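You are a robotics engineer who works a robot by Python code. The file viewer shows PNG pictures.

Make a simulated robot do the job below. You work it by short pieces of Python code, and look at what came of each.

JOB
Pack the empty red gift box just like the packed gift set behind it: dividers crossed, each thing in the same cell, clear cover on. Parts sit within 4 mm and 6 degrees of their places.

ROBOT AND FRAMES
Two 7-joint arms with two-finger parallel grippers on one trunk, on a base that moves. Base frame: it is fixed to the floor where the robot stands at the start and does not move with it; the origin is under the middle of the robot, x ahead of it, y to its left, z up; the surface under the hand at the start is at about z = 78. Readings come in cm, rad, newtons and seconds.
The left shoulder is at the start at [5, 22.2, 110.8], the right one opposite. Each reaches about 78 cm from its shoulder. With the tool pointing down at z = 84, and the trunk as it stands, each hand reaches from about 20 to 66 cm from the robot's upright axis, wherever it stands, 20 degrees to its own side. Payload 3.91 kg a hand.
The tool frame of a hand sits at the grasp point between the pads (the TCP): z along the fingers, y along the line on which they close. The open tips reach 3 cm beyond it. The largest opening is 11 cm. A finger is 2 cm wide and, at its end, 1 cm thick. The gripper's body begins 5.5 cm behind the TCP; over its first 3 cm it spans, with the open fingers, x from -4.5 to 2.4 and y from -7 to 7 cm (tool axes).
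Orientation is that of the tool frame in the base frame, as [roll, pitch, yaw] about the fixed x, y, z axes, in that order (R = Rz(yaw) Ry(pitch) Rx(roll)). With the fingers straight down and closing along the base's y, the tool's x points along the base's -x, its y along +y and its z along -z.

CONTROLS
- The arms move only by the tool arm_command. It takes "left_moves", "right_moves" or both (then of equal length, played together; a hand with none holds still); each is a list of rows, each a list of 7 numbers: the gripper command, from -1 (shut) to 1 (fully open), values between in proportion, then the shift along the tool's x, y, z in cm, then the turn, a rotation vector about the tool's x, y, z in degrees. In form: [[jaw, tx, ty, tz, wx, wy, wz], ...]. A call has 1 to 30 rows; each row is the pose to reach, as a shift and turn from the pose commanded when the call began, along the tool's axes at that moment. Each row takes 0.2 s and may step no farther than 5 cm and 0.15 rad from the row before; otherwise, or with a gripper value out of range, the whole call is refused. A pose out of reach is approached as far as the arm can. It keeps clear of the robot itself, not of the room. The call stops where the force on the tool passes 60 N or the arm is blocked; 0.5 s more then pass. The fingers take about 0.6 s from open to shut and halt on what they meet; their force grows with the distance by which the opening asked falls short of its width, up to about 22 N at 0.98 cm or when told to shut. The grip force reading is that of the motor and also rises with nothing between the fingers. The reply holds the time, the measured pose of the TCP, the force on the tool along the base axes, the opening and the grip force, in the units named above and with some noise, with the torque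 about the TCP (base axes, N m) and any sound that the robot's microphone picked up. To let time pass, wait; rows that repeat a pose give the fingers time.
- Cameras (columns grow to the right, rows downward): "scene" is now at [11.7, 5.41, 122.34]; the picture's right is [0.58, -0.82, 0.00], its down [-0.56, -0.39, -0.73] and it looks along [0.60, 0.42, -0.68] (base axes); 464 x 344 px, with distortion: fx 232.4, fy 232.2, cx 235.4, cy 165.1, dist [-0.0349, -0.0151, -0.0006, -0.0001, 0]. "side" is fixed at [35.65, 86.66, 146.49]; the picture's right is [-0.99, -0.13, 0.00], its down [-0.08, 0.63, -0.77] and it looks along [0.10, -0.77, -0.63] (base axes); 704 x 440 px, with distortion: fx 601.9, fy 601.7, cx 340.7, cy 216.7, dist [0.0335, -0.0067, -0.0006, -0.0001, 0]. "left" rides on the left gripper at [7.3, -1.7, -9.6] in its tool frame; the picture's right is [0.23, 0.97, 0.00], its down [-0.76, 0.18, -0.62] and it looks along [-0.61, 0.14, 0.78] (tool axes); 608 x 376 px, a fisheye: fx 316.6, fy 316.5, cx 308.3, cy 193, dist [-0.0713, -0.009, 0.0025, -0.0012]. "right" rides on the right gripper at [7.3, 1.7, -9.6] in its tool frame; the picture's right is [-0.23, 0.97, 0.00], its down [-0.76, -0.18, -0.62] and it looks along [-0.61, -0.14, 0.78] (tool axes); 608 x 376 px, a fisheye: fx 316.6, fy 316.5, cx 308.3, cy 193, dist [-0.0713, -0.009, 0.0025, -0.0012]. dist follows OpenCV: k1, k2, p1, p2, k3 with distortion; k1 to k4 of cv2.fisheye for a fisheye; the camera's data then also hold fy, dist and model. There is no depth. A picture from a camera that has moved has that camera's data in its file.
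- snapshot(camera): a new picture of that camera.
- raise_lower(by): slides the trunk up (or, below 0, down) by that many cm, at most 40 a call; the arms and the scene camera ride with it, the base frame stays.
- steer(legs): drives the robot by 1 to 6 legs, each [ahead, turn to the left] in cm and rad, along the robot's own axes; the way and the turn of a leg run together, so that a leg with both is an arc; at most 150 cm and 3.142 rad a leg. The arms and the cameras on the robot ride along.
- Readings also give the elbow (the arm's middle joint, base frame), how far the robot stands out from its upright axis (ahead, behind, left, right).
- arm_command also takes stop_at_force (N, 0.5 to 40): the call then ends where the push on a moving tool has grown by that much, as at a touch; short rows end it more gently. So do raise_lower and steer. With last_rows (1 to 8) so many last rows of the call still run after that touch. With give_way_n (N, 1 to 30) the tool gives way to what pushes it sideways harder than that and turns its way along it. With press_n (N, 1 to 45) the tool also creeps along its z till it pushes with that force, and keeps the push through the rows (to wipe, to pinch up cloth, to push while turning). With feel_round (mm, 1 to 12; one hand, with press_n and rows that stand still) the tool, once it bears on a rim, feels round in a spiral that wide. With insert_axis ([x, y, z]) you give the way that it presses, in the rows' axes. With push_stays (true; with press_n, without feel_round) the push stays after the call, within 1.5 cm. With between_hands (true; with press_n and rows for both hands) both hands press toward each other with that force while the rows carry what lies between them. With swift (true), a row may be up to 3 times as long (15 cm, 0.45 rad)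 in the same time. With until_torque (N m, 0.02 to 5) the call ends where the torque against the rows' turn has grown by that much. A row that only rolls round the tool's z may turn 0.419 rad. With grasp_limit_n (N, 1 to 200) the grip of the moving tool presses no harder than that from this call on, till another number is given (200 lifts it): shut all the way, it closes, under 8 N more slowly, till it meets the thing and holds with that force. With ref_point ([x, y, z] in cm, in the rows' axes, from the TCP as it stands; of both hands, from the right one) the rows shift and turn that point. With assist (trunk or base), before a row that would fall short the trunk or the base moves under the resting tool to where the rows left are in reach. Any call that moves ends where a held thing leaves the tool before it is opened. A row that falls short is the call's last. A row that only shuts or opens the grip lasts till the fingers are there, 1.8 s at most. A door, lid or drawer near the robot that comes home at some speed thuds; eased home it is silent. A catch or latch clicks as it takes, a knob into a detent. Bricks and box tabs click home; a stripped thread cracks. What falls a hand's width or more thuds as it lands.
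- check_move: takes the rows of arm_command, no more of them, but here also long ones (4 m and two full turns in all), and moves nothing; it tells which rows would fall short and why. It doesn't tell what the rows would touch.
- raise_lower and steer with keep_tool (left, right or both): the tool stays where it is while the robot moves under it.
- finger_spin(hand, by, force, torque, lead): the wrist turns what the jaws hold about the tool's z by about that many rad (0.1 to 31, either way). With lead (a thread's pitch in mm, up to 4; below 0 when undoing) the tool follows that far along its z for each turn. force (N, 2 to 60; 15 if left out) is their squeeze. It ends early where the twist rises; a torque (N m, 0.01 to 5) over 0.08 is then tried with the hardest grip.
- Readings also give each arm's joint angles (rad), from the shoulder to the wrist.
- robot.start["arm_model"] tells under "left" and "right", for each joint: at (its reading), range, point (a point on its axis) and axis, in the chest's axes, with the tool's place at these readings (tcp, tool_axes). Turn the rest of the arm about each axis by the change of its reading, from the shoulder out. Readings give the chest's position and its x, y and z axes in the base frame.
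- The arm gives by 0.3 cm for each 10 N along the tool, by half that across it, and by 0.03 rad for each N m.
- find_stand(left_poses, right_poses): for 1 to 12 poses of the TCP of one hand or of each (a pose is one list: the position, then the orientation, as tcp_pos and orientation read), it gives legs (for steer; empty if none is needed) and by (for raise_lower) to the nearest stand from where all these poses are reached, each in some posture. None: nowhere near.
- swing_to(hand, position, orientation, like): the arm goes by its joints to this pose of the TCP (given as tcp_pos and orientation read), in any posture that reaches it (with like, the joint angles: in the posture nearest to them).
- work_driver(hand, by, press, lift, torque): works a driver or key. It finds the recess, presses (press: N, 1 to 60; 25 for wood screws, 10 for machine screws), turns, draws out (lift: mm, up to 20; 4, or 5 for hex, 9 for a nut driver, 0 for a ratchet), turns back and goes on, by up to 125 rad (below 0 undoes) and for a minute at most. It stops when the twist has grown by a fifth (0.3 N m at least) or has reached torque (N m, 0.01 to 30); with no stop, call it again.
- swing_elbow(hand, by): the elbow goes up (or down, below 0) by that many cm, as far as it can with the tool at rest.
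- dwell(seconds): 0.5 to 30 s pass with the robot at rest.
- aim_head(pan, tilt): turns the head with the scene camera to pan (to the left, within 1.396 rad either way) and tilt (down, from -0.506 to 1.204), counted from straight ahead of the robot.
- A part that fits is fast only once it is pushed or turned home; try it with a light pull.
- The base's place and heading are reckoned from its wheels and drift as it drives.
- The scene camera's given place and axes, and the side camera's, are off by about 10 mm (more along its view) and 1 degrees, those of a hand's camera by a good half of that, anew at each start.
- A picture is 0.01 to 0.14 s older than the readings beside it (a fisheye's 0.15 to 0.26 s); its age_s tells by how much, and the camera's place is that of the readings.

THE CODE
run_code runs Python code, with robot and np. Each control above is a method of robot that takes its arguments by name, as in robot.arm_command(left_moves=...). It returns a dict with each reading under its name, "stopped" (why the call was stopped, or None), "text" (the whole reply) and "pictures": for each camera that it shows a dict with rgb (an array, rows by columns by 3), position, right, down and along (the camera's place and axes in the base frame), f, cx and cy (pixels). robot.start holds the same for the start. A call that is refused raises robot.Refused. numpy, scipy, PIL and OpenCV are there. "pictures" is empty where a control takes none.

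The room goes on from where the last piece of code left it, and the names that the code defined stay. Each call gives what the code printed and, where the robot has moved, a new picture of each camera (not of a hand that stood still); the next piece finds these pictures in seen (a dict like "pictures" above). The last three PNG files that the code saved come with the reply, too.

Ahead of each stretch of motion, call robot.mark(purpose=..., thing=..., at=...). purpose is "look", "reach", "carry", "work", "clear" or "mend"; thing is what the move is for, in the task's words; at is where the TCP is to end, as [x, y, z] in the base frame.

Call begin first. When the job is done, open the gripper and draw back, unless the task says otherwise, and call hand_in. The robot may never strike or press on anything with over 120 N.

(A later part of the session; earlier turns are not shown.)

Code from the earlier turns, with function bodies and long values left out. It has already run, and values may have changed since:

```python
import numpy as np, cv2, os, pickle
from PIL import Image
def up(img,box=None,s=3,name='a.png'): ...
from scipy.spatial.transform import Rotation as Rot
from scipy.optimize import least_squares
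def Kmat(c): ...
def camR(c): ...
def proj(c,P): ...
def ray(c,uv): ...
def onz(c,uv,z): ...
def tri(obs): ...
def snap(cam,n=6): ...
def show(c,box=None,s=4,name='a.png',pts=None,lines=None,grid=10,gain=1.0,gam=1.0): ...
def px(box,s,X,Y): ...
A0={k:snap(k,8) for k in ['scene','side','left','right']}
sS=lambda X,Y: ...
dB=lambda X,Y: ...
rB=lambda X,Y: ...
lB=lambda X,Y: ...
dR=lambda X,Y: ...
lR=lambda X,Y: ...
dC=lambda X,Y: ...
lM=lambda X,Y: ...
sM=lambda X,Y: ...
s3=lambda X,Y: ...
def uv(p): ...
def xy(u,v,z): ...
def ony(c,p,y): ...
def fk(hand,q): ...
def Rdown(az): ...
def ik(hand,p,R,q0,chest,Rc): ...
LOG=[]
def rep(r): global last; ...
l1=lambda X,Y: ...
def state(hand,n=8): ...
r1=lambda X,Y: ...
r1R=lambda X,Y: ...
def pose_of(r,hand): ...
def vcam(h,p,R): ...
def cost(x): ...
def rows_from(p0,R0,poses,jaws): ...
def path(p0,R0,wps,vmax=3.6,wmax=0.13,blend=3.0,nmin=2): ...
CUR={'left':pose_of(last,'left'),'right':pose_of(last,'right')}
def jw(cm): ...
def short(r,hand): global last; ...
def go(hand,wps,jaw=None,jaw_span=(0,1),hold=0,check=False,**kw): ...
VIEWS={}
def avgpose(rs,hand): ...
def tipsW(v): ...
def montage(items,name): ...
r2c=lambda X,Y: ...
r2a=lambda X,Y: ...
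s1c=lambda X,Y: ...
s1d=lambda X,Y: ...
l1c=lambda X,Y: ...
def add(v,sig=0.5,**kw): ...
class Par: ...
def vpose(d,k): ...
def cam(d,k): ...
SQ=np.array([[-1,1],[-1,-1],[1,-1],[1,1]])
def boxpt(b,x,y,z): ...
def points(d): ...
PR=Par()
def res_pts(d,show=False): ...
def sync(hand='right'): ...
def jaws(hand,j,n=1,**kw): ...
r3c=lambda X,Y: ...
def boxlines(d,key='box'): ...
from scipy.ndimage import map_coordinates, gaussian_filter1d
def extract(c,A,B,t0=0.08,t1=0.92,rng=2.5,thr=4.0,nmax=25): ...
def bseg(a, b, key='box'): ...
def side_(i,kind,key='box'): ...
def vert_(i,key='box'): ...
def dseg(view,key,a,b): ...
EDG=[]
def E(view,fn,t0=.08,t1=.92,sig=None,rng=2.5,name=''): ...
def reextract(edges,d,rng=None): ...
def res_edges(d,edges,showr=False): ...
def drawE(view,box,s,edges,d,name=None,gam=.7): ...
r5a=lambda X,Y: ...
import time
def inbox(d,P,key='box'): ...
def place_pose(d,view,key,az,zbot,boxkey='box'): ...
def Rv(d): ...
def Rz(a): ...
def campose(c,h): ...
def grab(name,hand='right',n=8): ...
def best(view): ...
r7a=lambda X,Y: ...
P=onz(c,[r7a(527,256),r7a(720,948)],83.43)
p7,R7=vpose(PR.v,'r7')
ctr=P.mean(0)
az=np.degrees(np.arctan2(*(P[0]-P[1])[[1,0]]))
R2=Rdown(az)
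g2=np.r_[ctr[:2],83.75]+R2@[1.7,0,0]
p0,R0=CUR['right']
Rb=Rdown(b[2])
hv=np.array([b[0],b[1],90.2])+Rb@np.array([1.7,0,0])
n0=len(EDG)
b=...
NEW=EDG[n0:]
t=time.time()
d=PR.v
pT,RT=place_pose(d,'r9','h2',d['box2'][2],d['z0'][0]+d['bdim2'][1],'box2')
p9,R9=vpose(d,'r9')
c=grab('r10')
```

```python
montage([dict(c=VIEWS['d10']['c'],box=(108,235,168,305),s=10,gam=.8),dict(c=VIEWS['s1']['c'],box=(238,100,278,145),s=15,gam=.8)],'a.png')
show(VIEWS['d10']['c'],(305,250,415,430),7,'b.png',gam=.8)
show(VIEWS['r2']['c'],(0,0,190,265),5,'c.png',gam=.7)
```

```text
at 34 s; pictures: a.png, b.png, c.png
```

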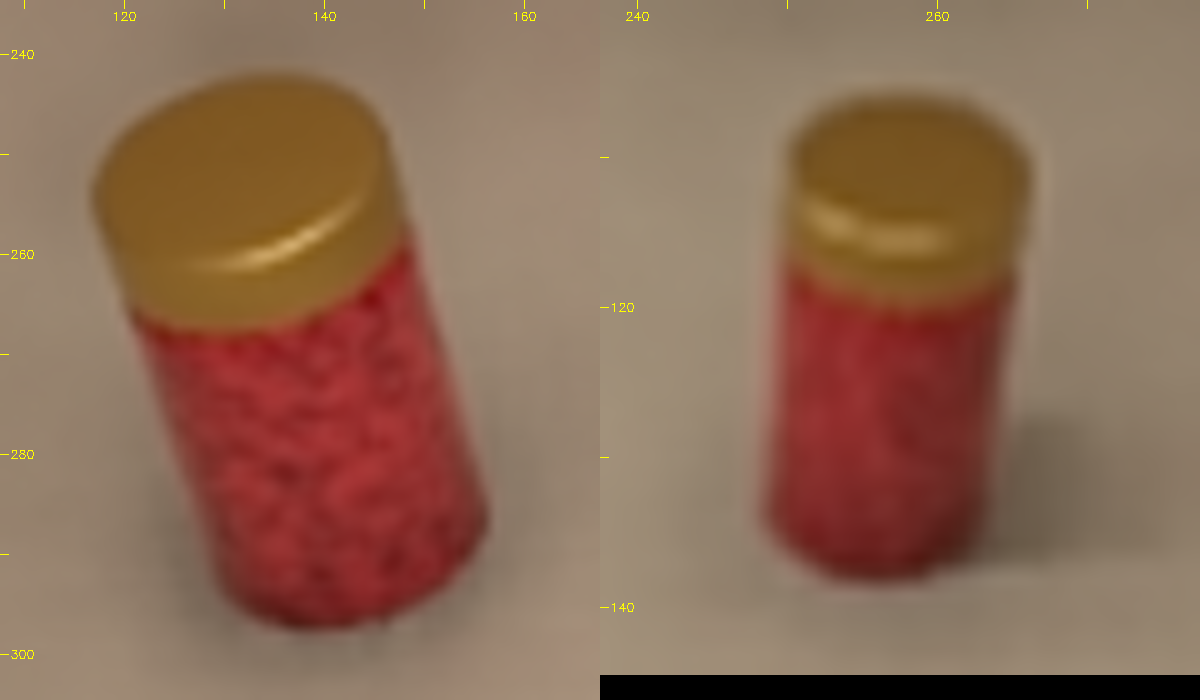

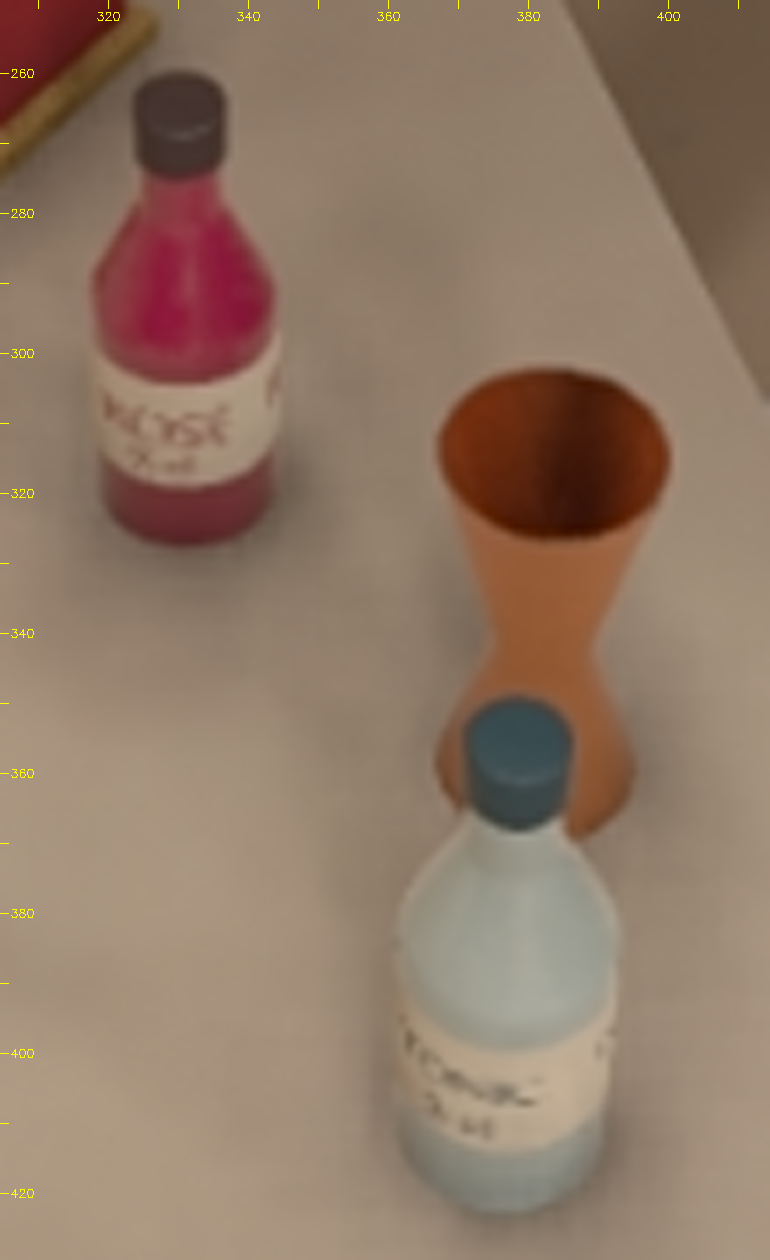

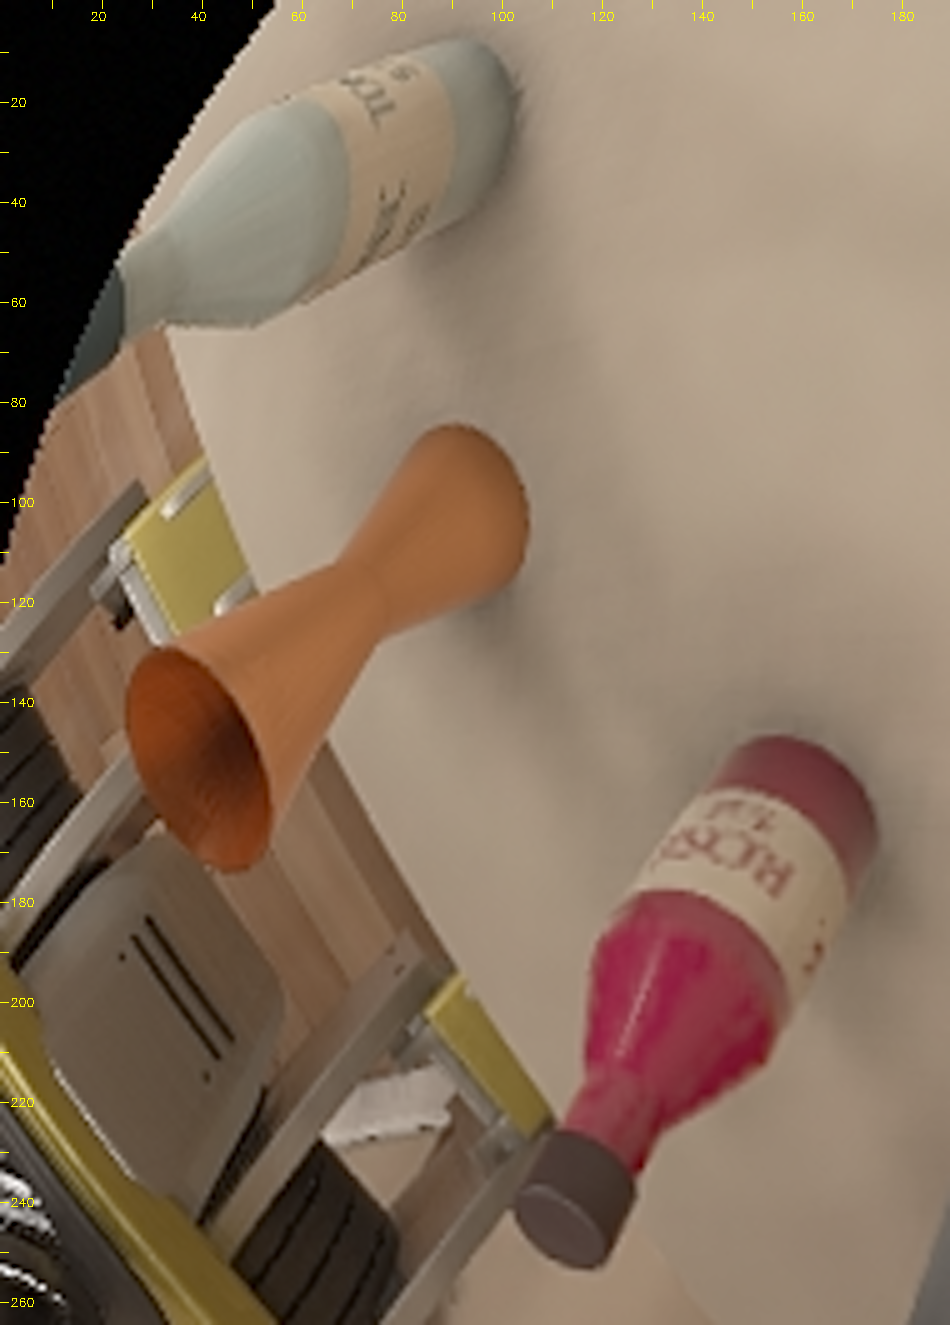

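```python
ANG=np.linspace(0,2*np.pi,90,endpoint=False); CIR=np.c_[np.cos(ANG),np.sin(ANG),0*ANG]
AN2=np.linspace(0,2*np.pi,360,endpoint=False); DIRS=np.c_[np.cos(AN2),np.sin(AN2)]
def frusta(kind,s):
    if kind=='jar': r,h=s; return [(0.12,r,h-.12,r)]
    if kind=='jig': rb,rw,rt,hw,h=s; return [(0,rb,hw,rw),(hw,rw,h,rt)]
    r,hb,rn,hn,rc,hc,h=s; return [(0.12,r,hb,r),(hb,r,hn,rn),(hn,rn,hc,rn),(hc,rc,h-.06,rc)]
KIND={'jar':'jar','jig':'jig','rose':'bot','tonic':'bot'}
def vplane(c,ctr):
    z=ctr-c['position']; z/=np.linalg.norm(z); x=np.cross(np.array(c['down']),z); x/=np.linalg.norm(x); return np.c_[x,np.cross(z,x),z]
def supports(c,base,Ro,fr,B):
    H=[];PTS=[]
    for z1,r1,z2,r2 in fr:
        P=np.r_[CIR*r1+[0,0,z1],CIR*r2+[0,0,z2]]@Ro.T+base; q=(P-c['position'])@B; q=q[:,:2]/q[:,2:]
        H.append((q@DIRS.T).max(0)); PTS.append(q)
    return H,PTS
def sdist(q,H):
    pr=q@DIRS.T; return np.min([(pr-h).max(1) for h in H],0)
def outline(c,base,Ro,fr,step=2.5):
    B=vplane(c,base+Ro@[0,0,fr[-1][2]/2]); H,PTS=supports(c,base,Ro,fr,B); out=[];nrm=[]
    for q in PTS:
        hull=q[cv2.convexHull(q.astype(np.float32),returnPoints=False)[:,0]]; hull=np.r_[hull,hull[:1]]
        L=np.r_[0,np.cumsum(np.linalg.norm(np.diff(hull,axis=0),axis=1))]; t=np.arange(0,L[-1],step/c['f'])
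        p=np.c_[np.interp(t,L,hull[:,0]),np.interp(t,L,hull[:,1])]
        p2=np.c_[np.interp(t+2e-4,L,hull[:,0]),np.interp(t+2e-4,L,hull[:,1])]
        k=sdist(p,H)>-0.15/c['f']
        f=lambda p:proj(c,c['position']+np.c_[p,np.ones(len(p))]@B.T)
        if k.sum()==0: continue
        a,b=f(p[k]),f(p2[k]); T=b-a; T/=np.linalg.norm(T,axis=1)[:,None]+1e-12; out.append(a); nrm.append(np.c_[-T[:,1],T[:,0]])
    return np.concatenate(out),np.concatenate(nrm)
def search(c,P,N,rng,thr=3.5):
    s=np.arange(-rng-1.5,rng+1.51,.125); img=c['fl']; Hh,W=img.shape[:2]
    k=(P[:,0]>2)&(P[:,0]<W-3)&(P[:,1]>2)&(P[:,1]<Hh-3); P,N=P[k],N[k]
    XY=P[:,None]+s[None,:,None]*N[:,None]
    prof=np.stack([map_coordinates(img[...,k],[XY[...,1],XY[...,0]],order=1,mode='nearest') for k in range(3)],-1)
    g=np.linalg.norm(gaussian_filter1d(prof,4.5,axis=1,order=1,mode='nearest'),axis=2)*8
    m=np.abs(s)<=rng; i=np.argmax(np.where(m,g,0),1); ok=(g[np.arange(len(i)),i]>thr)&m[i-1]&m[i+1]&(prof.max(2).min(1)>6)
    return (P+s[i][:,None]*N)[ok]
def fit_round(name,views,x0,keysfree,basefn,rngs=(3,2,1.5),masks={},sig={},verbose=True):
    """basefn(d,view)->(base,Ro). fits the keys in keysfree of PR"""
    obs={}
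    for rng in rngs:
        d=PR.v; fr=frusta(KIND[name],d['s_'+name])
        for v in views:
            c=cam(d,v); base,Ro=basefn(d,v); P,N=outline(c,base,Ro,fr)
            if v in masks: k=masks[v](P); P,N=P[k],N[k]
            e=search(c,P,N,rng); obs[v]=(e,ray(c,e)@camR(c))
        def f(d):
            out=[]; fr=frusta(KIND[name],d['s_'+name])
            for v in views:
                c=cam(d,v); base,Ro=basefn(d,v); B=vplane(c,base+Ro@[0,0,fr[-1][2]/2]); H,_=supports(c,base,Ro,fr,B)
                q=obs[v][1]@np.array([c['right'],c['down'],c['along']])@B; q=q[:,:2]/q[:,2:]
                out.append(sdist(q,H)*c['f']/sig.get(v,.6))
            return np.concatenate(out)
        PR.solve(f,keys=keysfree,verbose=verbose and rng==rngs[-1],loss='cauchy',fs=1.0)
    return obs
def drawR(name,view,box,s,basefn,obs=None,gam=.7,lines=None):
    c=cam(PR.v,view); show(c,box,s,'_t.png',gam=gam,lines=lines); im=np.array(Image.open('_t.png')); os.remove('_t.png')
    P,_=outline(c,*basefn(PR.v,view),frusta(KIND[name],PR.v['s_'+name]),step=1.0)
    for u,v in P: cv2.circle(im,(int(round((u-box[0]+.5)*s-.5)),int(round((v-box[1]+.5)*s-.5))),1,(0,255,0),-1)
    if obs and view in obs:
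        for u,v in obs[view][0]: cv2.circle(im,(int(round((u-box[0]+.5)*s-.5)),int(round((v-box[1]+.5)*s-.5))),1,(255,255,0),-1)
    return im
def hcat(ims,name):
    H=max(i.shape[0] for i in ims); Image.fromarray(np.hstack([np.pad(i,((0,H-i.shape[0]),(0,0),(0,0))) for i in ims])).save(name)
def ontable(name): return lambda d,v:(np.r_[d['p_'+name],d['z0']],np.eye(3))
d=PR.v
pj,e=tri([(cam(d,'d10'),(131.5,251.8)),(cam(d,'s1'),(258.2,110.6))]); print(pj,e)
PR.add('p_jar',pj[:2]); PR.add('s_jar',[2.0,pj[2]-77.92],[.3,.5])
for n in('rose','tonic'):
    PR.add('p_'+n,d[n][:2]); PR.add('s_'+n,[1.9,6.0,.75,8.8,.9,9.9,11.3],[.2,.5,.1,.5,.1,.3,.3])
PR.add('p_jig',d['jig'][:2]); PR.add('s_jig',[2.0,.95,2.2,3.9,9.25],[.2,.2,.2,.5,.3])
t=time.time(); OB={}
for n,vs in dict(jar=['d1','s1','r5'],jig=['d1','s1','r2','r9'],rose=['d1','s1','r2','r9'],tonic=['d1','s1','r2','l1']).items():
    mk={'r5':lambda P:P[:,1]<220}
    OB[n]=fit_round(n,vs,None,['p_'+n,'s_'+n],ontable(n),masks=mk,sig={'r2':1.2,'r9':1.2,'r5':1.2,'l1':1.5})
print(time.time()-t)
hcat([drawR('jar','d1',(108,235,168,305),8,ontable('jar'),OB['jar']),drawR('jar','s1',(238,100,278,145),10,ontable('jar'),OB['jar']),drawR('jar','r5',(470,155,560,255),6,ontable('jar'),OB['jar'])],'a.png')
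hcat([drawR('jig','d1',(355,295,415,380),7,ontable('jig'),OB['jig']),drawR('jig','r2',(15,75,115,185),5,ontable('jig'),OB['jig']),drawR('rose','r2',(95,135,185,260),5,ontable('rose'),OB['rose'])],'b.png')
hcat([drawR('rose','d1',(305,250,355,335),8,ontable('rose'),OB['rose']),drawR('tonic','d1',(350,340,405,430),8,ontable('tonic'),OB['tonic']),drawR('tonic','s1',(90,205,145,262),10,ontable('tonic'),OB['tonic'])],'c.png')
```

```text
[75.78 26.75 85.54] [0.02, 0.02]
rms 0.58 137
  p_jar [75.67 26.83] +- [0.02 0.02]
  s_jar [2.1  7.93] +- [0.02 0.05]
rms 0.61 288
  p_jig [37.19 34.66] +- [0.01 0.01]
  s_jig [2.   0.88 2.16 3.63 9.11] +- [0.02 0.02 0.02 0.07 0.02]
rms 0.69 370
  p_rose [45.25 28.54] +- [0.01 0.01]
  s_rose [ 1.91  5.73  0.79  8.49  0.91  9.9  11.24] +- [0.01 0.06 0.02 0.08 0.02 0.07 0.03]
rms 0.62 258
  p_tonic [37.03 42.89] +- [0.01 0.01]
  s_tonic [ 1.94  5.84  0.69  8.73  0.9   9.85 11.2 ] +- [0.01 0.06 0.05 0.14 0.03 0.15 0.07]
8.620011329650879
at 34 s; pictures: a.png, b.png, c.png
```

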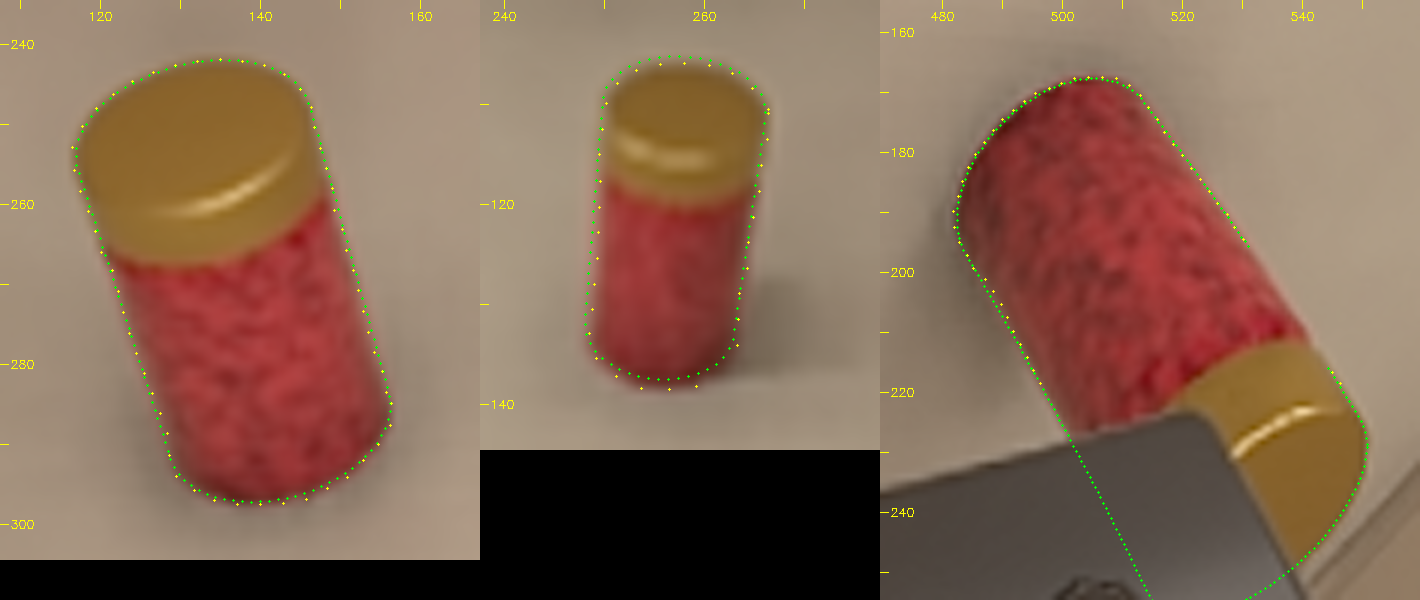

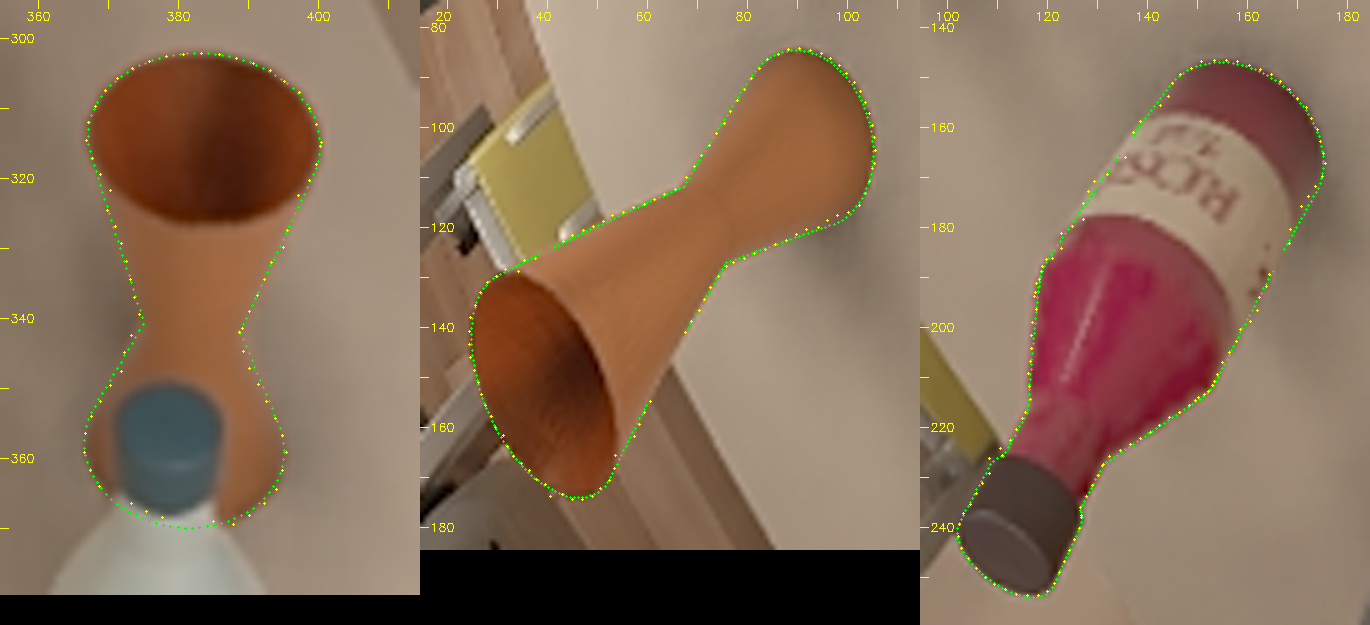

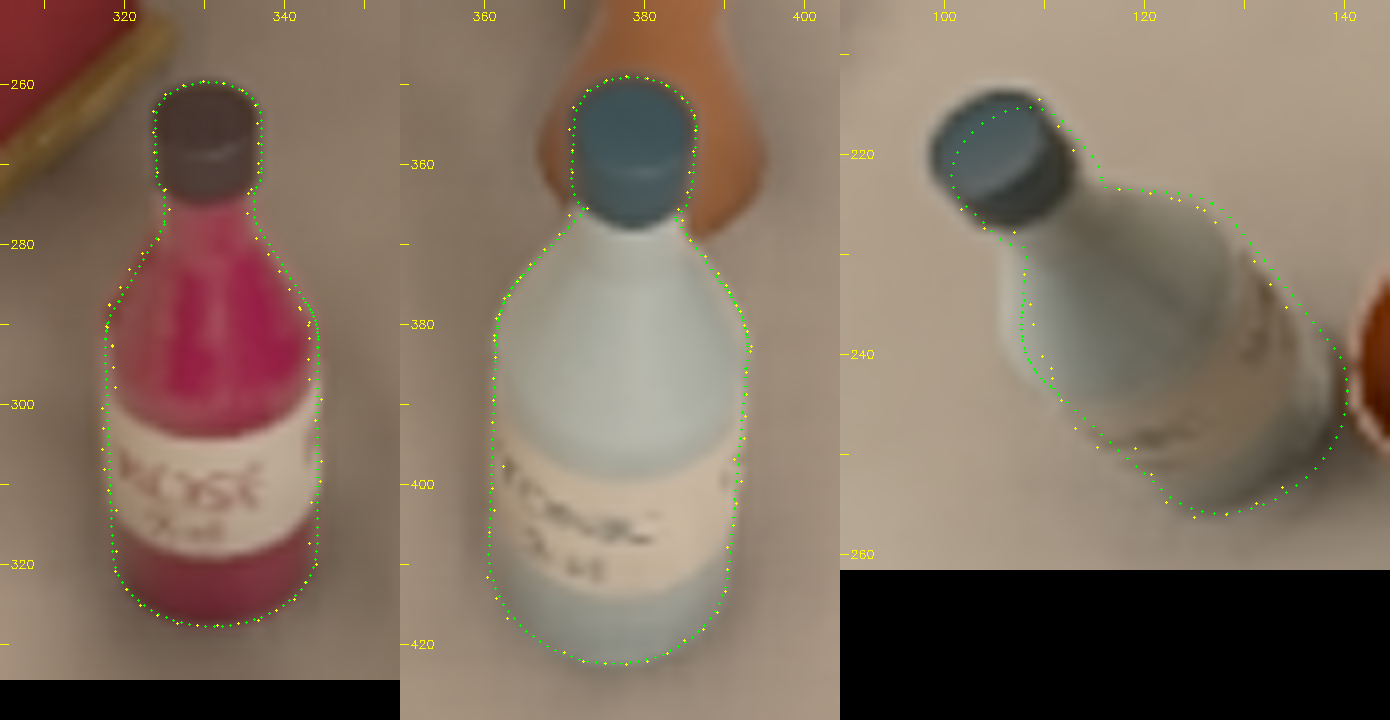

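```python
l2c=lambda X,Y:px((190,30,370,220),6,X,Y)
d=PR.v; w,h,pw,ph=d['bdim']
# packed set frame: x front->back, y left (as the empty box). corners 0 FL,1 FR,2 BR,3 BL
def Pm(i,kind):
    r,z={'o':(w/2,h),'w':(w/2,ph),'pb':(pw/2,0)}[kind]; return np.r_[SQ[i]*r,z]
CL={'l2':[(Pm(1,'w'),l2c(420,32)),(Pm(1,'o'),l2c(455,215)),(Pm(0,'o'),l2c(853,478)),(Pm(0,'w'),l2c(797,297)),(Pm(2,'o'),l2c(22,580)),(np.r_[0,0,np.nan],None)],
    'l1':[(Pm(2,'w'),l1(302,133)),(Pm(2,'o'),l1(308,243)),(Pm(1,'o'),l1(817,437)),(Pm(1,'w'),l1(778,312)),(Pm(2,'pb'),l1(303,85)),(Pm(1,'pb'),l1(808,290)),(Pm(3,'pb'),l1(88,528))]}
CELL={'jar':(-1,1),'jig':(-1,-1),'tonic':(1,-1),'rose':(1,1)}
ims=[]
for v,box,s in(('l2',(190,30,370,220),5),('l1',(260,115,400,275),6)):
    c=cam(d,v); L=[(a,b) for a,b in CL[v] if b is not None]
    def f(x): return np.r_[np.concatenate([proj(c,x[:3]+Rv([x[3],x[4],0])@Rz(x[5])@a)[0]-b for a,b in L]),x[3:5]/.7,(x[2]-78)/.7]
    sol=least_squares(f,np.r_[xy(66.3,66.6,78),0,0,-67]); x=sol.x; print(v,x,np.abs(sol.fun).max()); Ro=Rv([x[3],x[4],0])@Rz(x[5])
    show(c,box,s,'_t.png',gam=.7); im=np.array(Image.open('_t.png'))
    for n,(a,b_) in CELL.items():
        P,_=outline(c,x[:3]+Ro@[a*2.88,b_*2.88,.73],Ro,frusta(KIND[n],d['s_'+n]),step=1.5)
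        for u,vv in P: cv2.circle(im,(int(round((u-box[0]+.5)*s-.5)),int(round((vv-box[1]+.5)*s-.5))),1,{'jar':(255,255,0),'jig':(0,255,0),'tonic':(0,255,255),'rose':(255,0,255)}[n],-1)
    ims.append(im); VIEWS[v]['model']=(x[:3],Ro)
os.remove('_t.png'); hcat(ims,'a.png')
```

```text
l2 [ 35.37  87.21  77.39  -0.3    0.05 -67.22] 1.0161401669294605
l1 [ 34.36  87.18  77.83  -0.19  -0.44 -66.96] 1.347612258366155
at 34 s; pictures: a.png
```

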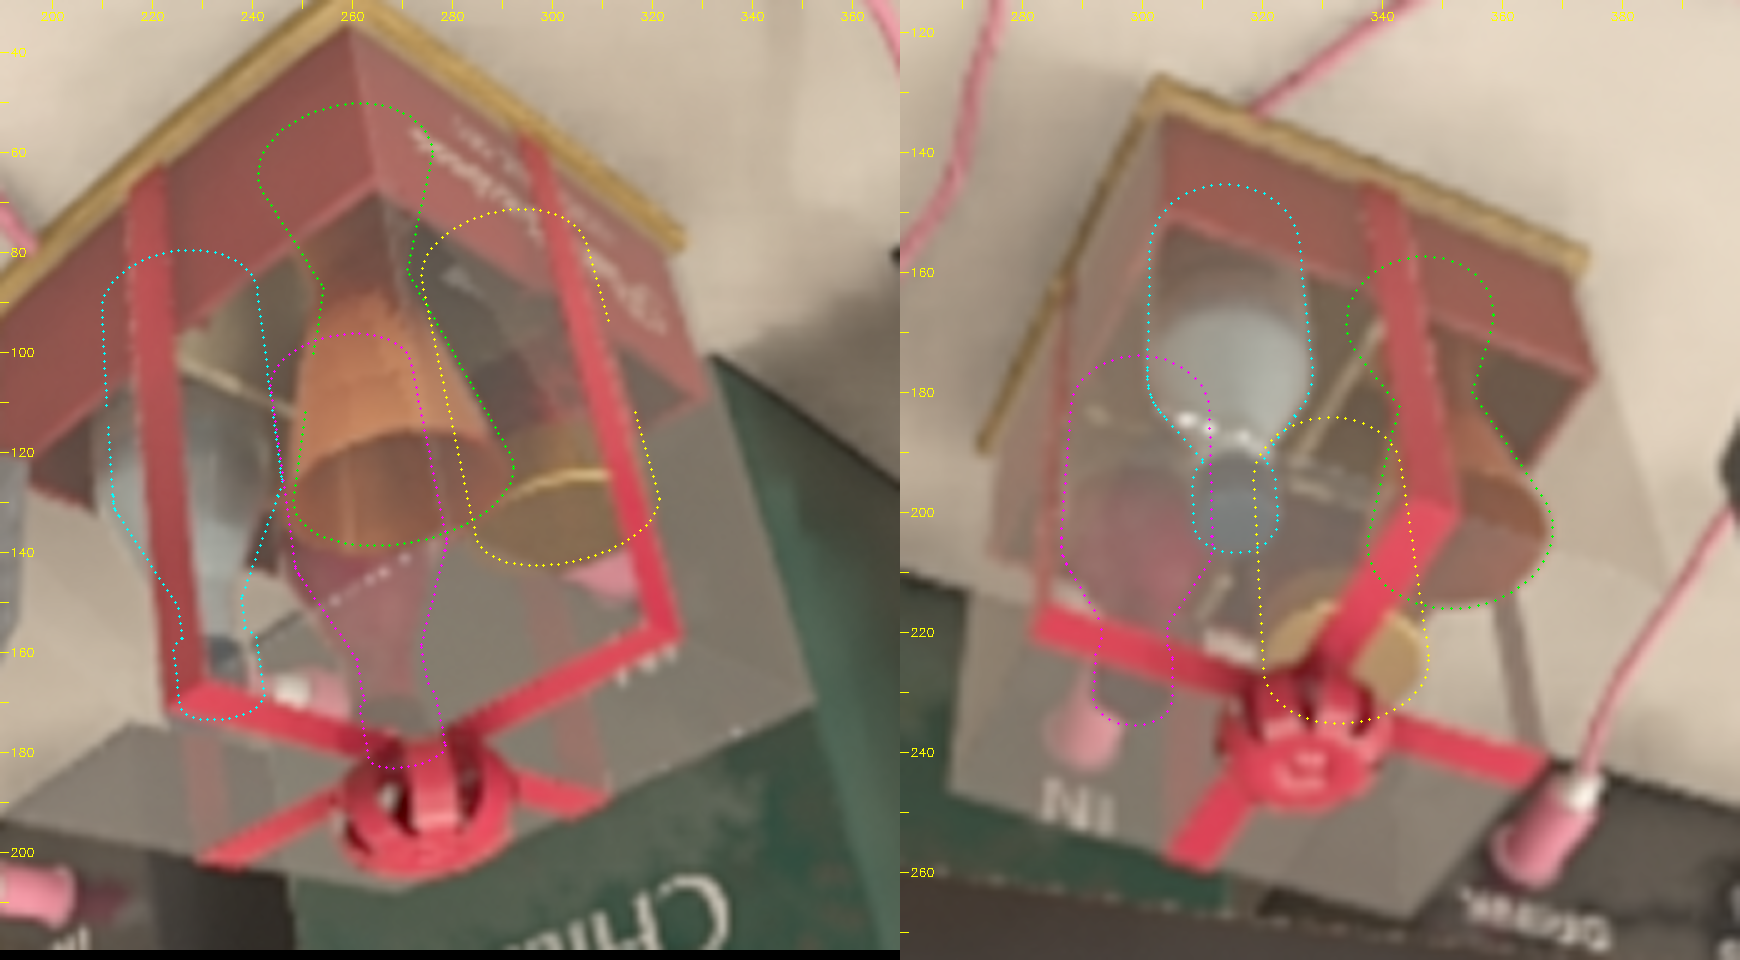

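```python
def nowpose(view):
    v=VIEWS[view]
    if 'pose_cam' not in v:
        v['pose_cam']=v['pose']; v['pose']=best(view); PR.add('e_'+view,np.zeros(6),[.07]*3+[.08]*3)
    return vpose(PR.v,view)
p0,R0=nowpose('r10'); CUR['right']=(p0,R0)
robot.mark(purpose='clear',thing='divider with the slot down',at=[float(p0[0]),float(p0[1]),90.5])
r=jaws('right',jw(1.8),2)
AZ=107.7; RG=Rdown(AZ)
gj=np.r_[PR.v['p_jar'],86.75]
robot.mark(purpose='reach',thing='jar',at=[float(v) for v in gj])
r=go('right',[(p0+[0,0,8],R0),(gj+[0,0,6.5],RG),(gj,RG)],jaw=jw(6.2),jaw_span=(.2,.6),blend=3,vmax=3.2)
c=grab('r11'); nowpose('r11'); grab('d11','side'); grab('s11','scene')
hcat([drawR('jar','r11',(180,40,430,280),4,ontable('jar'))],'a.png')
montage([dict(c=cam(PR.v,'d11'),box=(205,190,345,310),s=6,gam=.7,lines=boxlines(PR.v,'box2')),dict(c=VIEWS['s11']['c'],box=(225,140,330,245),s=7,gam=.7)],'b.png')
```

```text
t 34.3 stopped: None | tcp [57.62 19.15 83.91] az 62.91 zax [  -0.41   -0.24 -100.  ] F [0.1, 0.2, 0.1] T [-0.01, -0.02, 0.0] open 1.82 grip 0.1
   q [1.785, 0.829, -2.084, 1.998, -1.578, 1.19, 0.618] elbow uv [ 51.91 -30.05] 113.7 chest [14.17, 13.96, 110.19]
    ["right joints allow a turn about the tool's z of: [2.269, -3.491]"]
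t 37.4 stopped: None | tcp [75.67 26.55 86.63] az 107.49 zax [   0.15    0.05 -100.  ] F [0.9, -0.1, -0.2] T [0.0, 0.02, 0.0] open 6.14 grip 0.0
   q [1.628, 0.482, -1.887, 0.981, -1.365, 1.358, -0.824] elbow uv [ 56.43 -20.69] 111.04 chest [14.17, 14.0, 110.3]
    ["right joints allow a turn about the tool's z of: [3.84, -2.094]"]
r11 pose by camera [75.78 26.69 86.63] az 107.57 [   0.43    0.4  -100.  ]
at 37 s; pictures: scene, right, side, a.png, b.png
```

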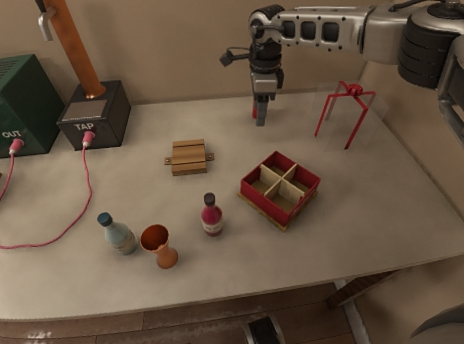

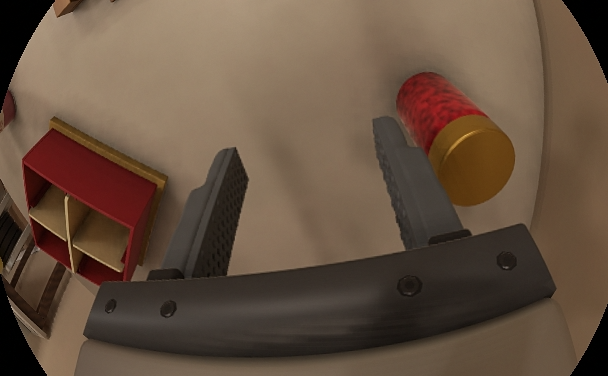

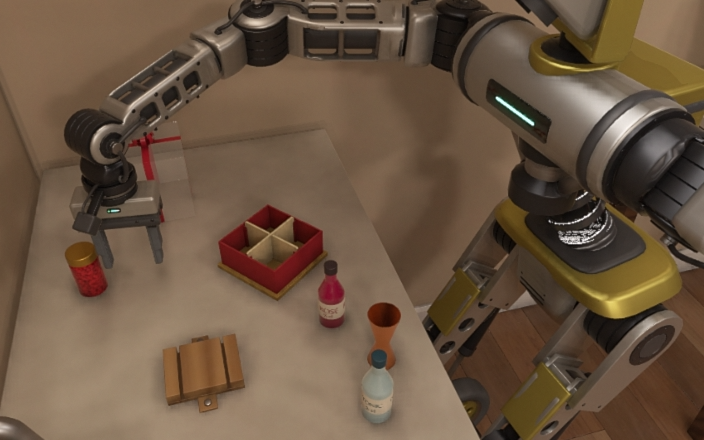

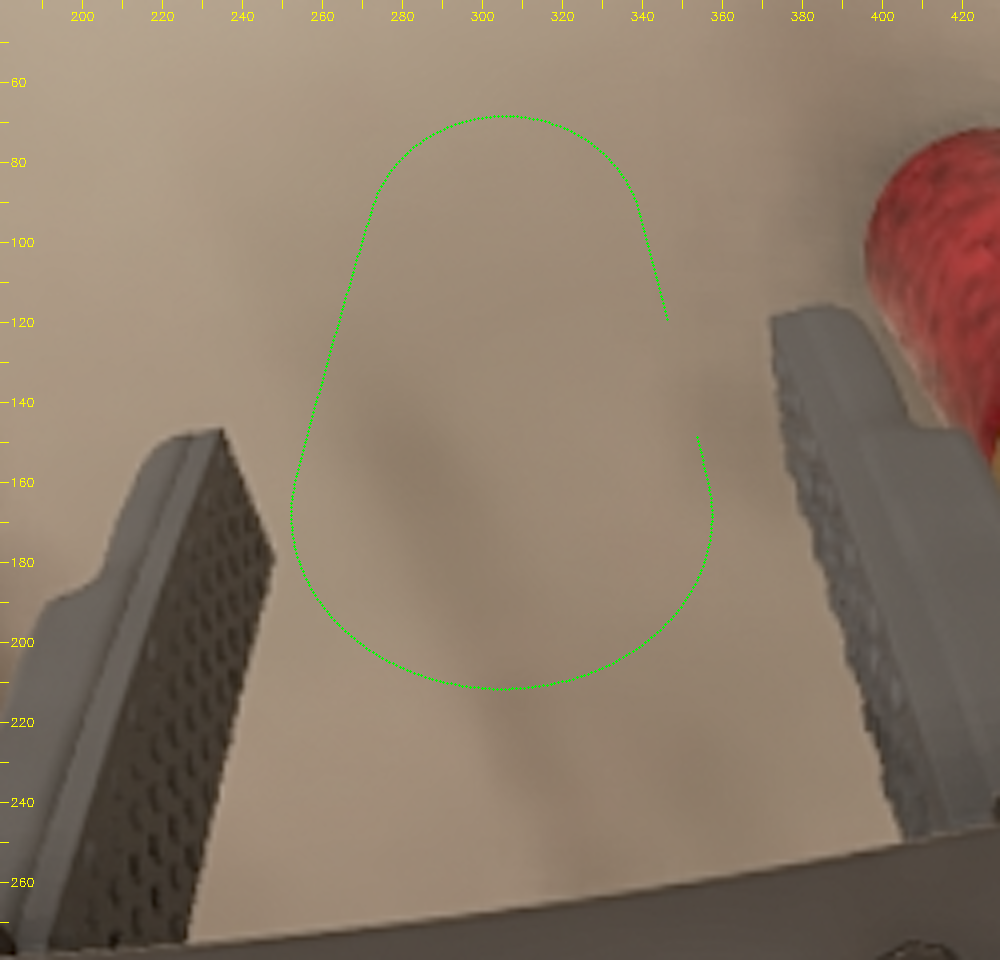

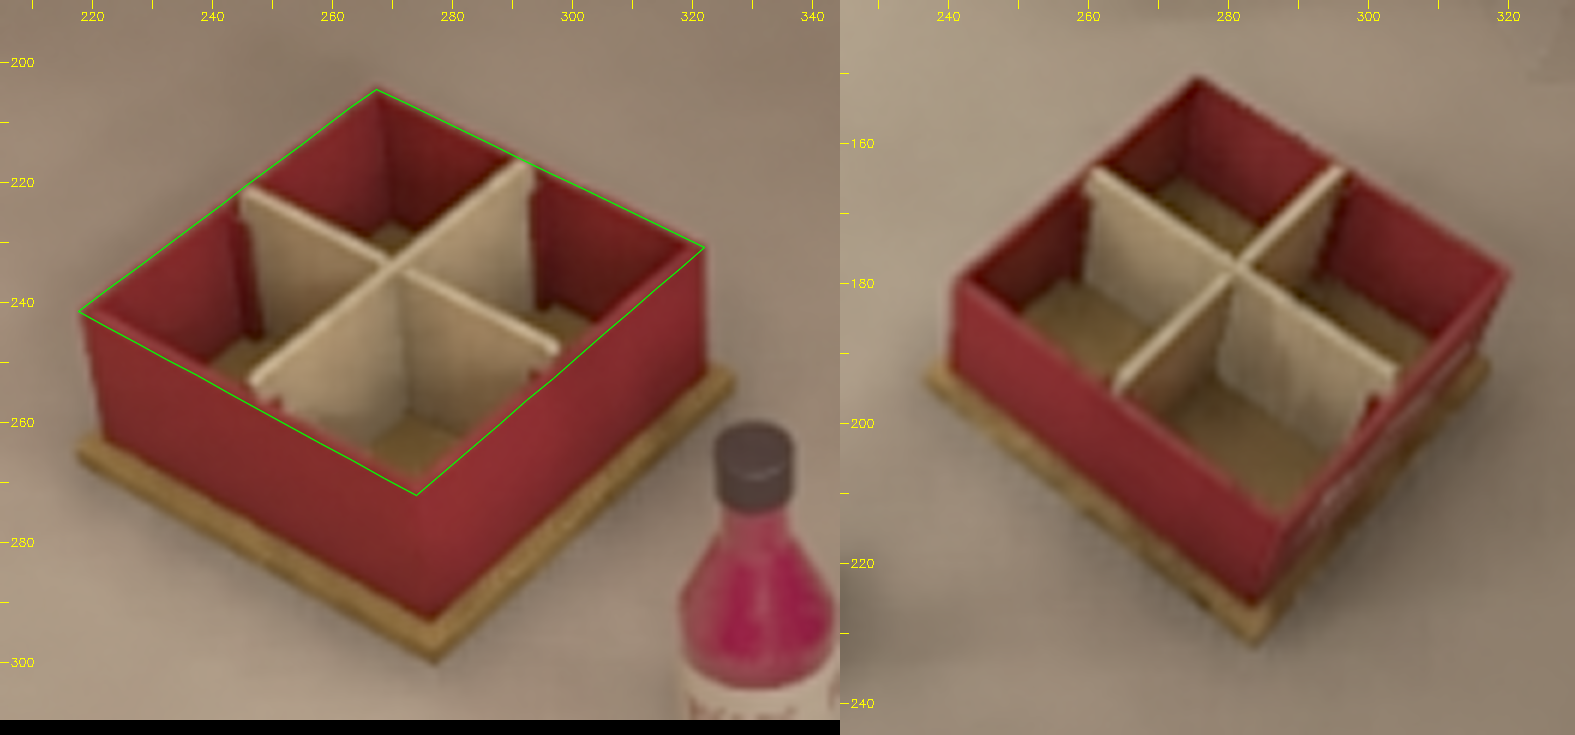

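```python
d=PR.v
pj,e=tri([(cam(d,'d11'),(79,251.5)),(cam(d,'r11'),(477,168))]); print(pj,e,uv(pj))
print('old',d['p_jar'])
PR.add('p_jar',pj[:2])
ob=fit_round('jar',['d11','r11'],None,['p_jar'],ontable('jar'),sig={'r11':1.0},rngs=(4,2.5,1.5))
print(uv(PR.v['p_jar']), CUR['right'][1].T@(np.r_[PR.v['p_jar'],85.85]-CUR['right'][0]))
hcat([drawR('jar','d11',(55,225,125,305),8,ontable('jar'),ob),drawR('jar','r11',(370,55,530,220),4,ontable('jar'),ob)],'a.png')
df=np.abs(VIEWS['d11']['c']['fl']-VIEWS['d10']['c']['fl']).max(2)
Image.fromarray(np.clip(df*4,0,255).astype(np.uint8)).resize((1408,880)).save('b.png')
print(LOG[-1]['text'])
```

```text
[83.93 27.29 84.94] [0.05, 0.05] [87.92 -7.67]
old [75.67 26.83]
rms 0.75 180
  p_jar [83.39 27.71] +- [0.01 0.01]
[87.59 -7.08] [-1.51  7.63  0.9 ]
t: 37.4
left_tcp_pos: [18.28, 92.69, 99.38]
left_orientation: [2.772, 0.472, 2.519]
left_contact_force: [0.0, -0.5, 0.8]
left_ft_torque: [-0.04, 0.01, -0.02]
left_opening: 10.99
left_grip_force: 0.1
left_joint angles: [-0.958, 1.95, 0.614, 0.651, 2.555, -1.304, -1.864]
left_elbow: [0.37, 64.41, 115.93]
right_tcp_pos: [75.67, 26.55, 86.63]
right_orientation: [3.14, 0.0, 1.876]
right_contact_force: [0.9, -0.1, -0.2]
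right_ft_torque: [0.0, 0.02, 0.0]
right_opening: 6.14
right_grip_force: 0.0
right_joint angles: [1.628, 0.482, -1.887, 0.981, -1.365, 1.358, -0.824]
right_elbow: [60.03, 3.0, 111.04]
right joints allow a turn about the tool's z of: [3.84, -2.094]
trunk travel left (down, up): [-34.4, 13.9]
robot x, y, heading: [13.67, 14.05, 0.582]
stands out: [64.4, 29.3, 74.1, 41.2]
chest position: [14.17, 14.0, 110.3]
chest axes: [[0.8352, 0.55, 0.0001], [-0.55, 0.8352, 0.0], [-0.0001, 0.0, 1.0]]
head pan, tilt: [-0.3, 0.848]
at 37 s; pictures: a.png, b.png
```

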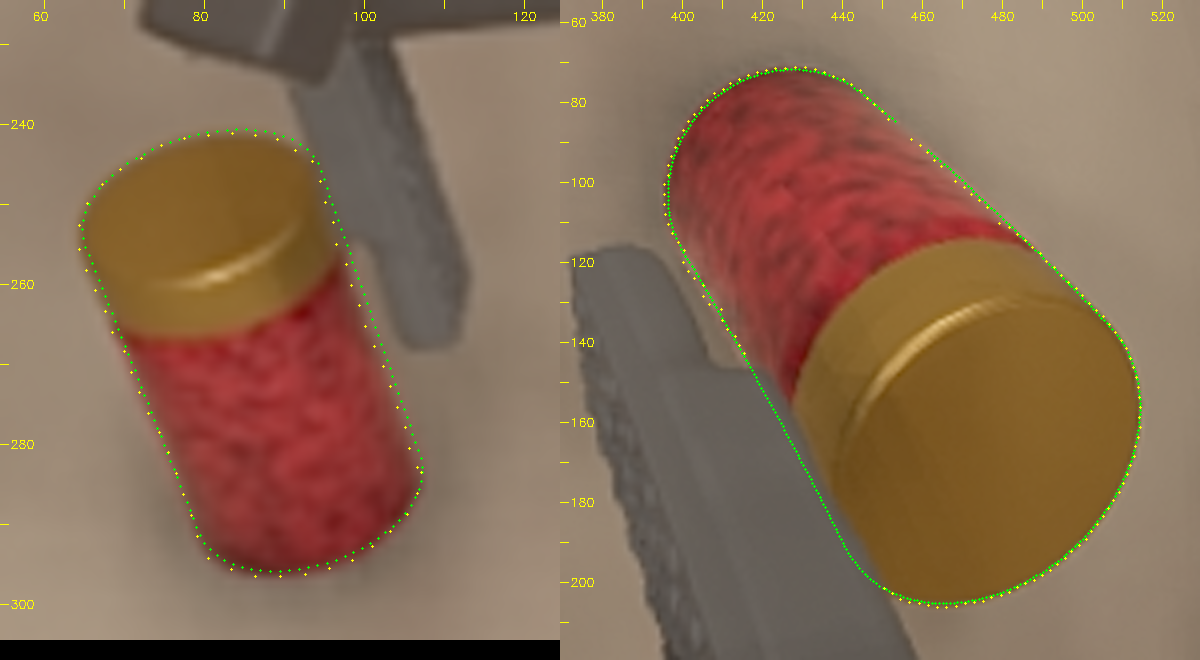

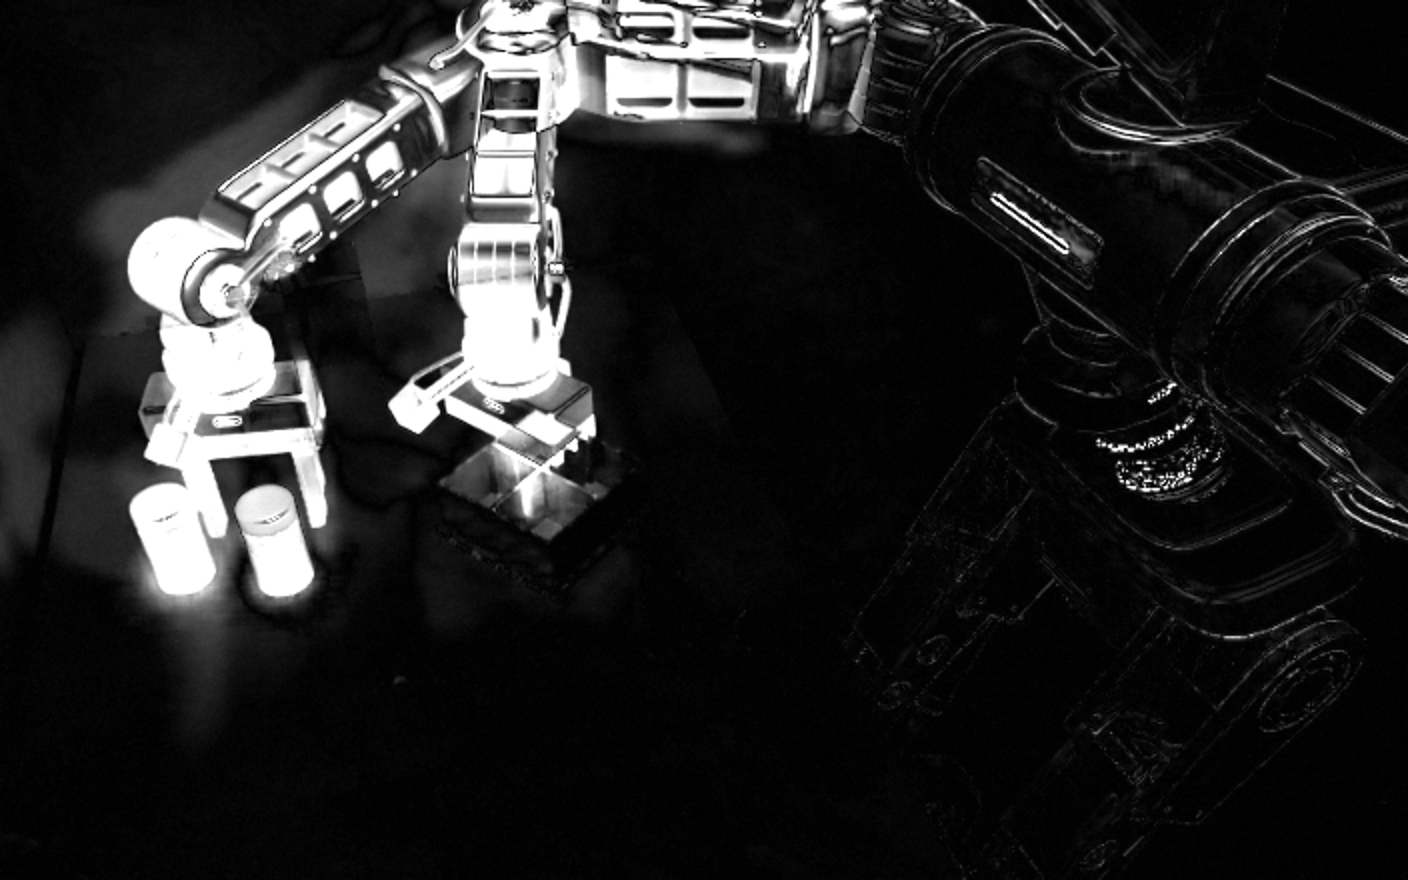

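```python
d=PR.v; c=cam(d,'d1')
show(A0['side'],(400,280,500,350),8,'a.png',gam=.7); show(c,(20,110,350,190),4,'b.png',gam=.7)
print('table edge',[uv(p) for p in onz(c,[(325,130),(200,147),(42,170)],77.92)])
print('baseboard foot',[uv(p) for p in onz(c,[(427,328),(470,322)],0)])
print('back edge',[uv(p) for p in onz(c,[(40,175),(3,400)],77.92)])
chest=np.array([14.17,14.0,110.3]); Rch=np.array(last['chest axes']).T; print('shoulder',uv(chest+Rch@[5,-22.2,0]))
def Rlean(az,tilt): return Rdown(az)@Rv([0,tilt,0])   # fingers lean toward tool +x
q0=np.array(last['right_joint angles'])
def cellxy(n,key='box2'): return boxpt(PR.v[key],CELL[n][0]*2.88,CELL[n][1]*2.88,0)[:2]
for n,p,R in [('jar',np.r_[d['p_jar'],87],Rlean(62,20)),('jar',np.r_[d['p_jar'],87],Rlean(45,16)),('jar',np.r_[d['p_jar'],87],Rlean(30,15)),('jarup',np.r_[d['p_jar'],94],Rlean(45,16))]+[('cell%d'%a,np.r_[cellxy('jar'),87.5],Rlean(a,16)) for a in(45,108,152,190)]+[(n,np.r_[cellxy(n),z],Rdown(108)) for n,z in(('jig',88.7),('rose',90.7),('tonic',90.7))]:
    q,e,el=ik('right',p,R,q0,chest,Rch); print(n,R[:,2],q,round(e,2),uv(el),el[2].round(1))
```

```text
table edge [array([ 41.52, -44.45]), array([ 68.55, -44.16]), array([ 99.36, -43.13])]
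baseboard foot [array([  9.49, -46.71]), array([ -4.58, -45.71])]
back edge [array([ 99.52, -41.41]), array([97.6 , 11.48])]
shoulder [ 27.43 -13.59]
jar [ 0.16  0.3  -0.94] [ 1.57  0.52 -1.82  0.81 -1.31  1.05 -0.26] 0.0 [ 56.12 -21.73] 109.7
jar [ 0.19  0.19 -0.96] [ 1.59  0.46 -1.88  0.78 -1.36  1.1   0.09] 0.0 [ 56.55 -20.06] 110.3
jar [ 0.22  0.13 -0.97] [ 1.61  0.43 -1.92  0.76 -1.4   1.12  0.39] 0.0 [ 56.74 -19.11] 110.7
jarup [ 0.19  0.19 -0.96] [ 1.72  0.47 -1.87  0.8  -1.34  1.22  0.09] 0.0 [ 56.26 -20.44] 113.7
cell45 [ 0.19  0.19 -0.96] [ 1.52  1.1  -1.72  2.43 -1.99  1.35  1.18] 0.0 [ 47.09 -36.01] 109.2
cell108 [-0.09  0.26 -0.96] [ 1.67  1.18 -1.86  2.29 -1.62  1.12 -0.2 ] 0.0 [ 45.24 -37.52] 111.0
cell152 [-0.24  0.13 -0.96] [ 1.67  1.08 -1.85  2.14 -1.39  1.24 -1.08] 0.0 [ 47.44 -35.7 ] 111.3
cell190 [-0.27 -0.05 -0.96] [ 1.66  0.96 -1.83  2.05 -1.33  1.41 -1.7 ] 0.0 [ 49.98 -33.1 ] 111.4
jig [ 0.  0. -1.] [ 1.78  1.08 -1.9   2.13 -1.57  1.39 -0.27] 0.0 [ 47.14 -35.85] 112.8
rose [ 0.  0. -1.] [ 1.82  0.79 -1.88  2.03 -1.47  1.37 -0.1 ] 0.0 [ 52.34 -29.28] 115.1
tonic [ 0.  0. -1.] [ 1.82  0.9  -1.89  1.93 -1.47  1.4  -0.31] 0.0 [ 50.68 -31.8 ] 114.5
at 37 s; pictures: a.png, b.png
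```

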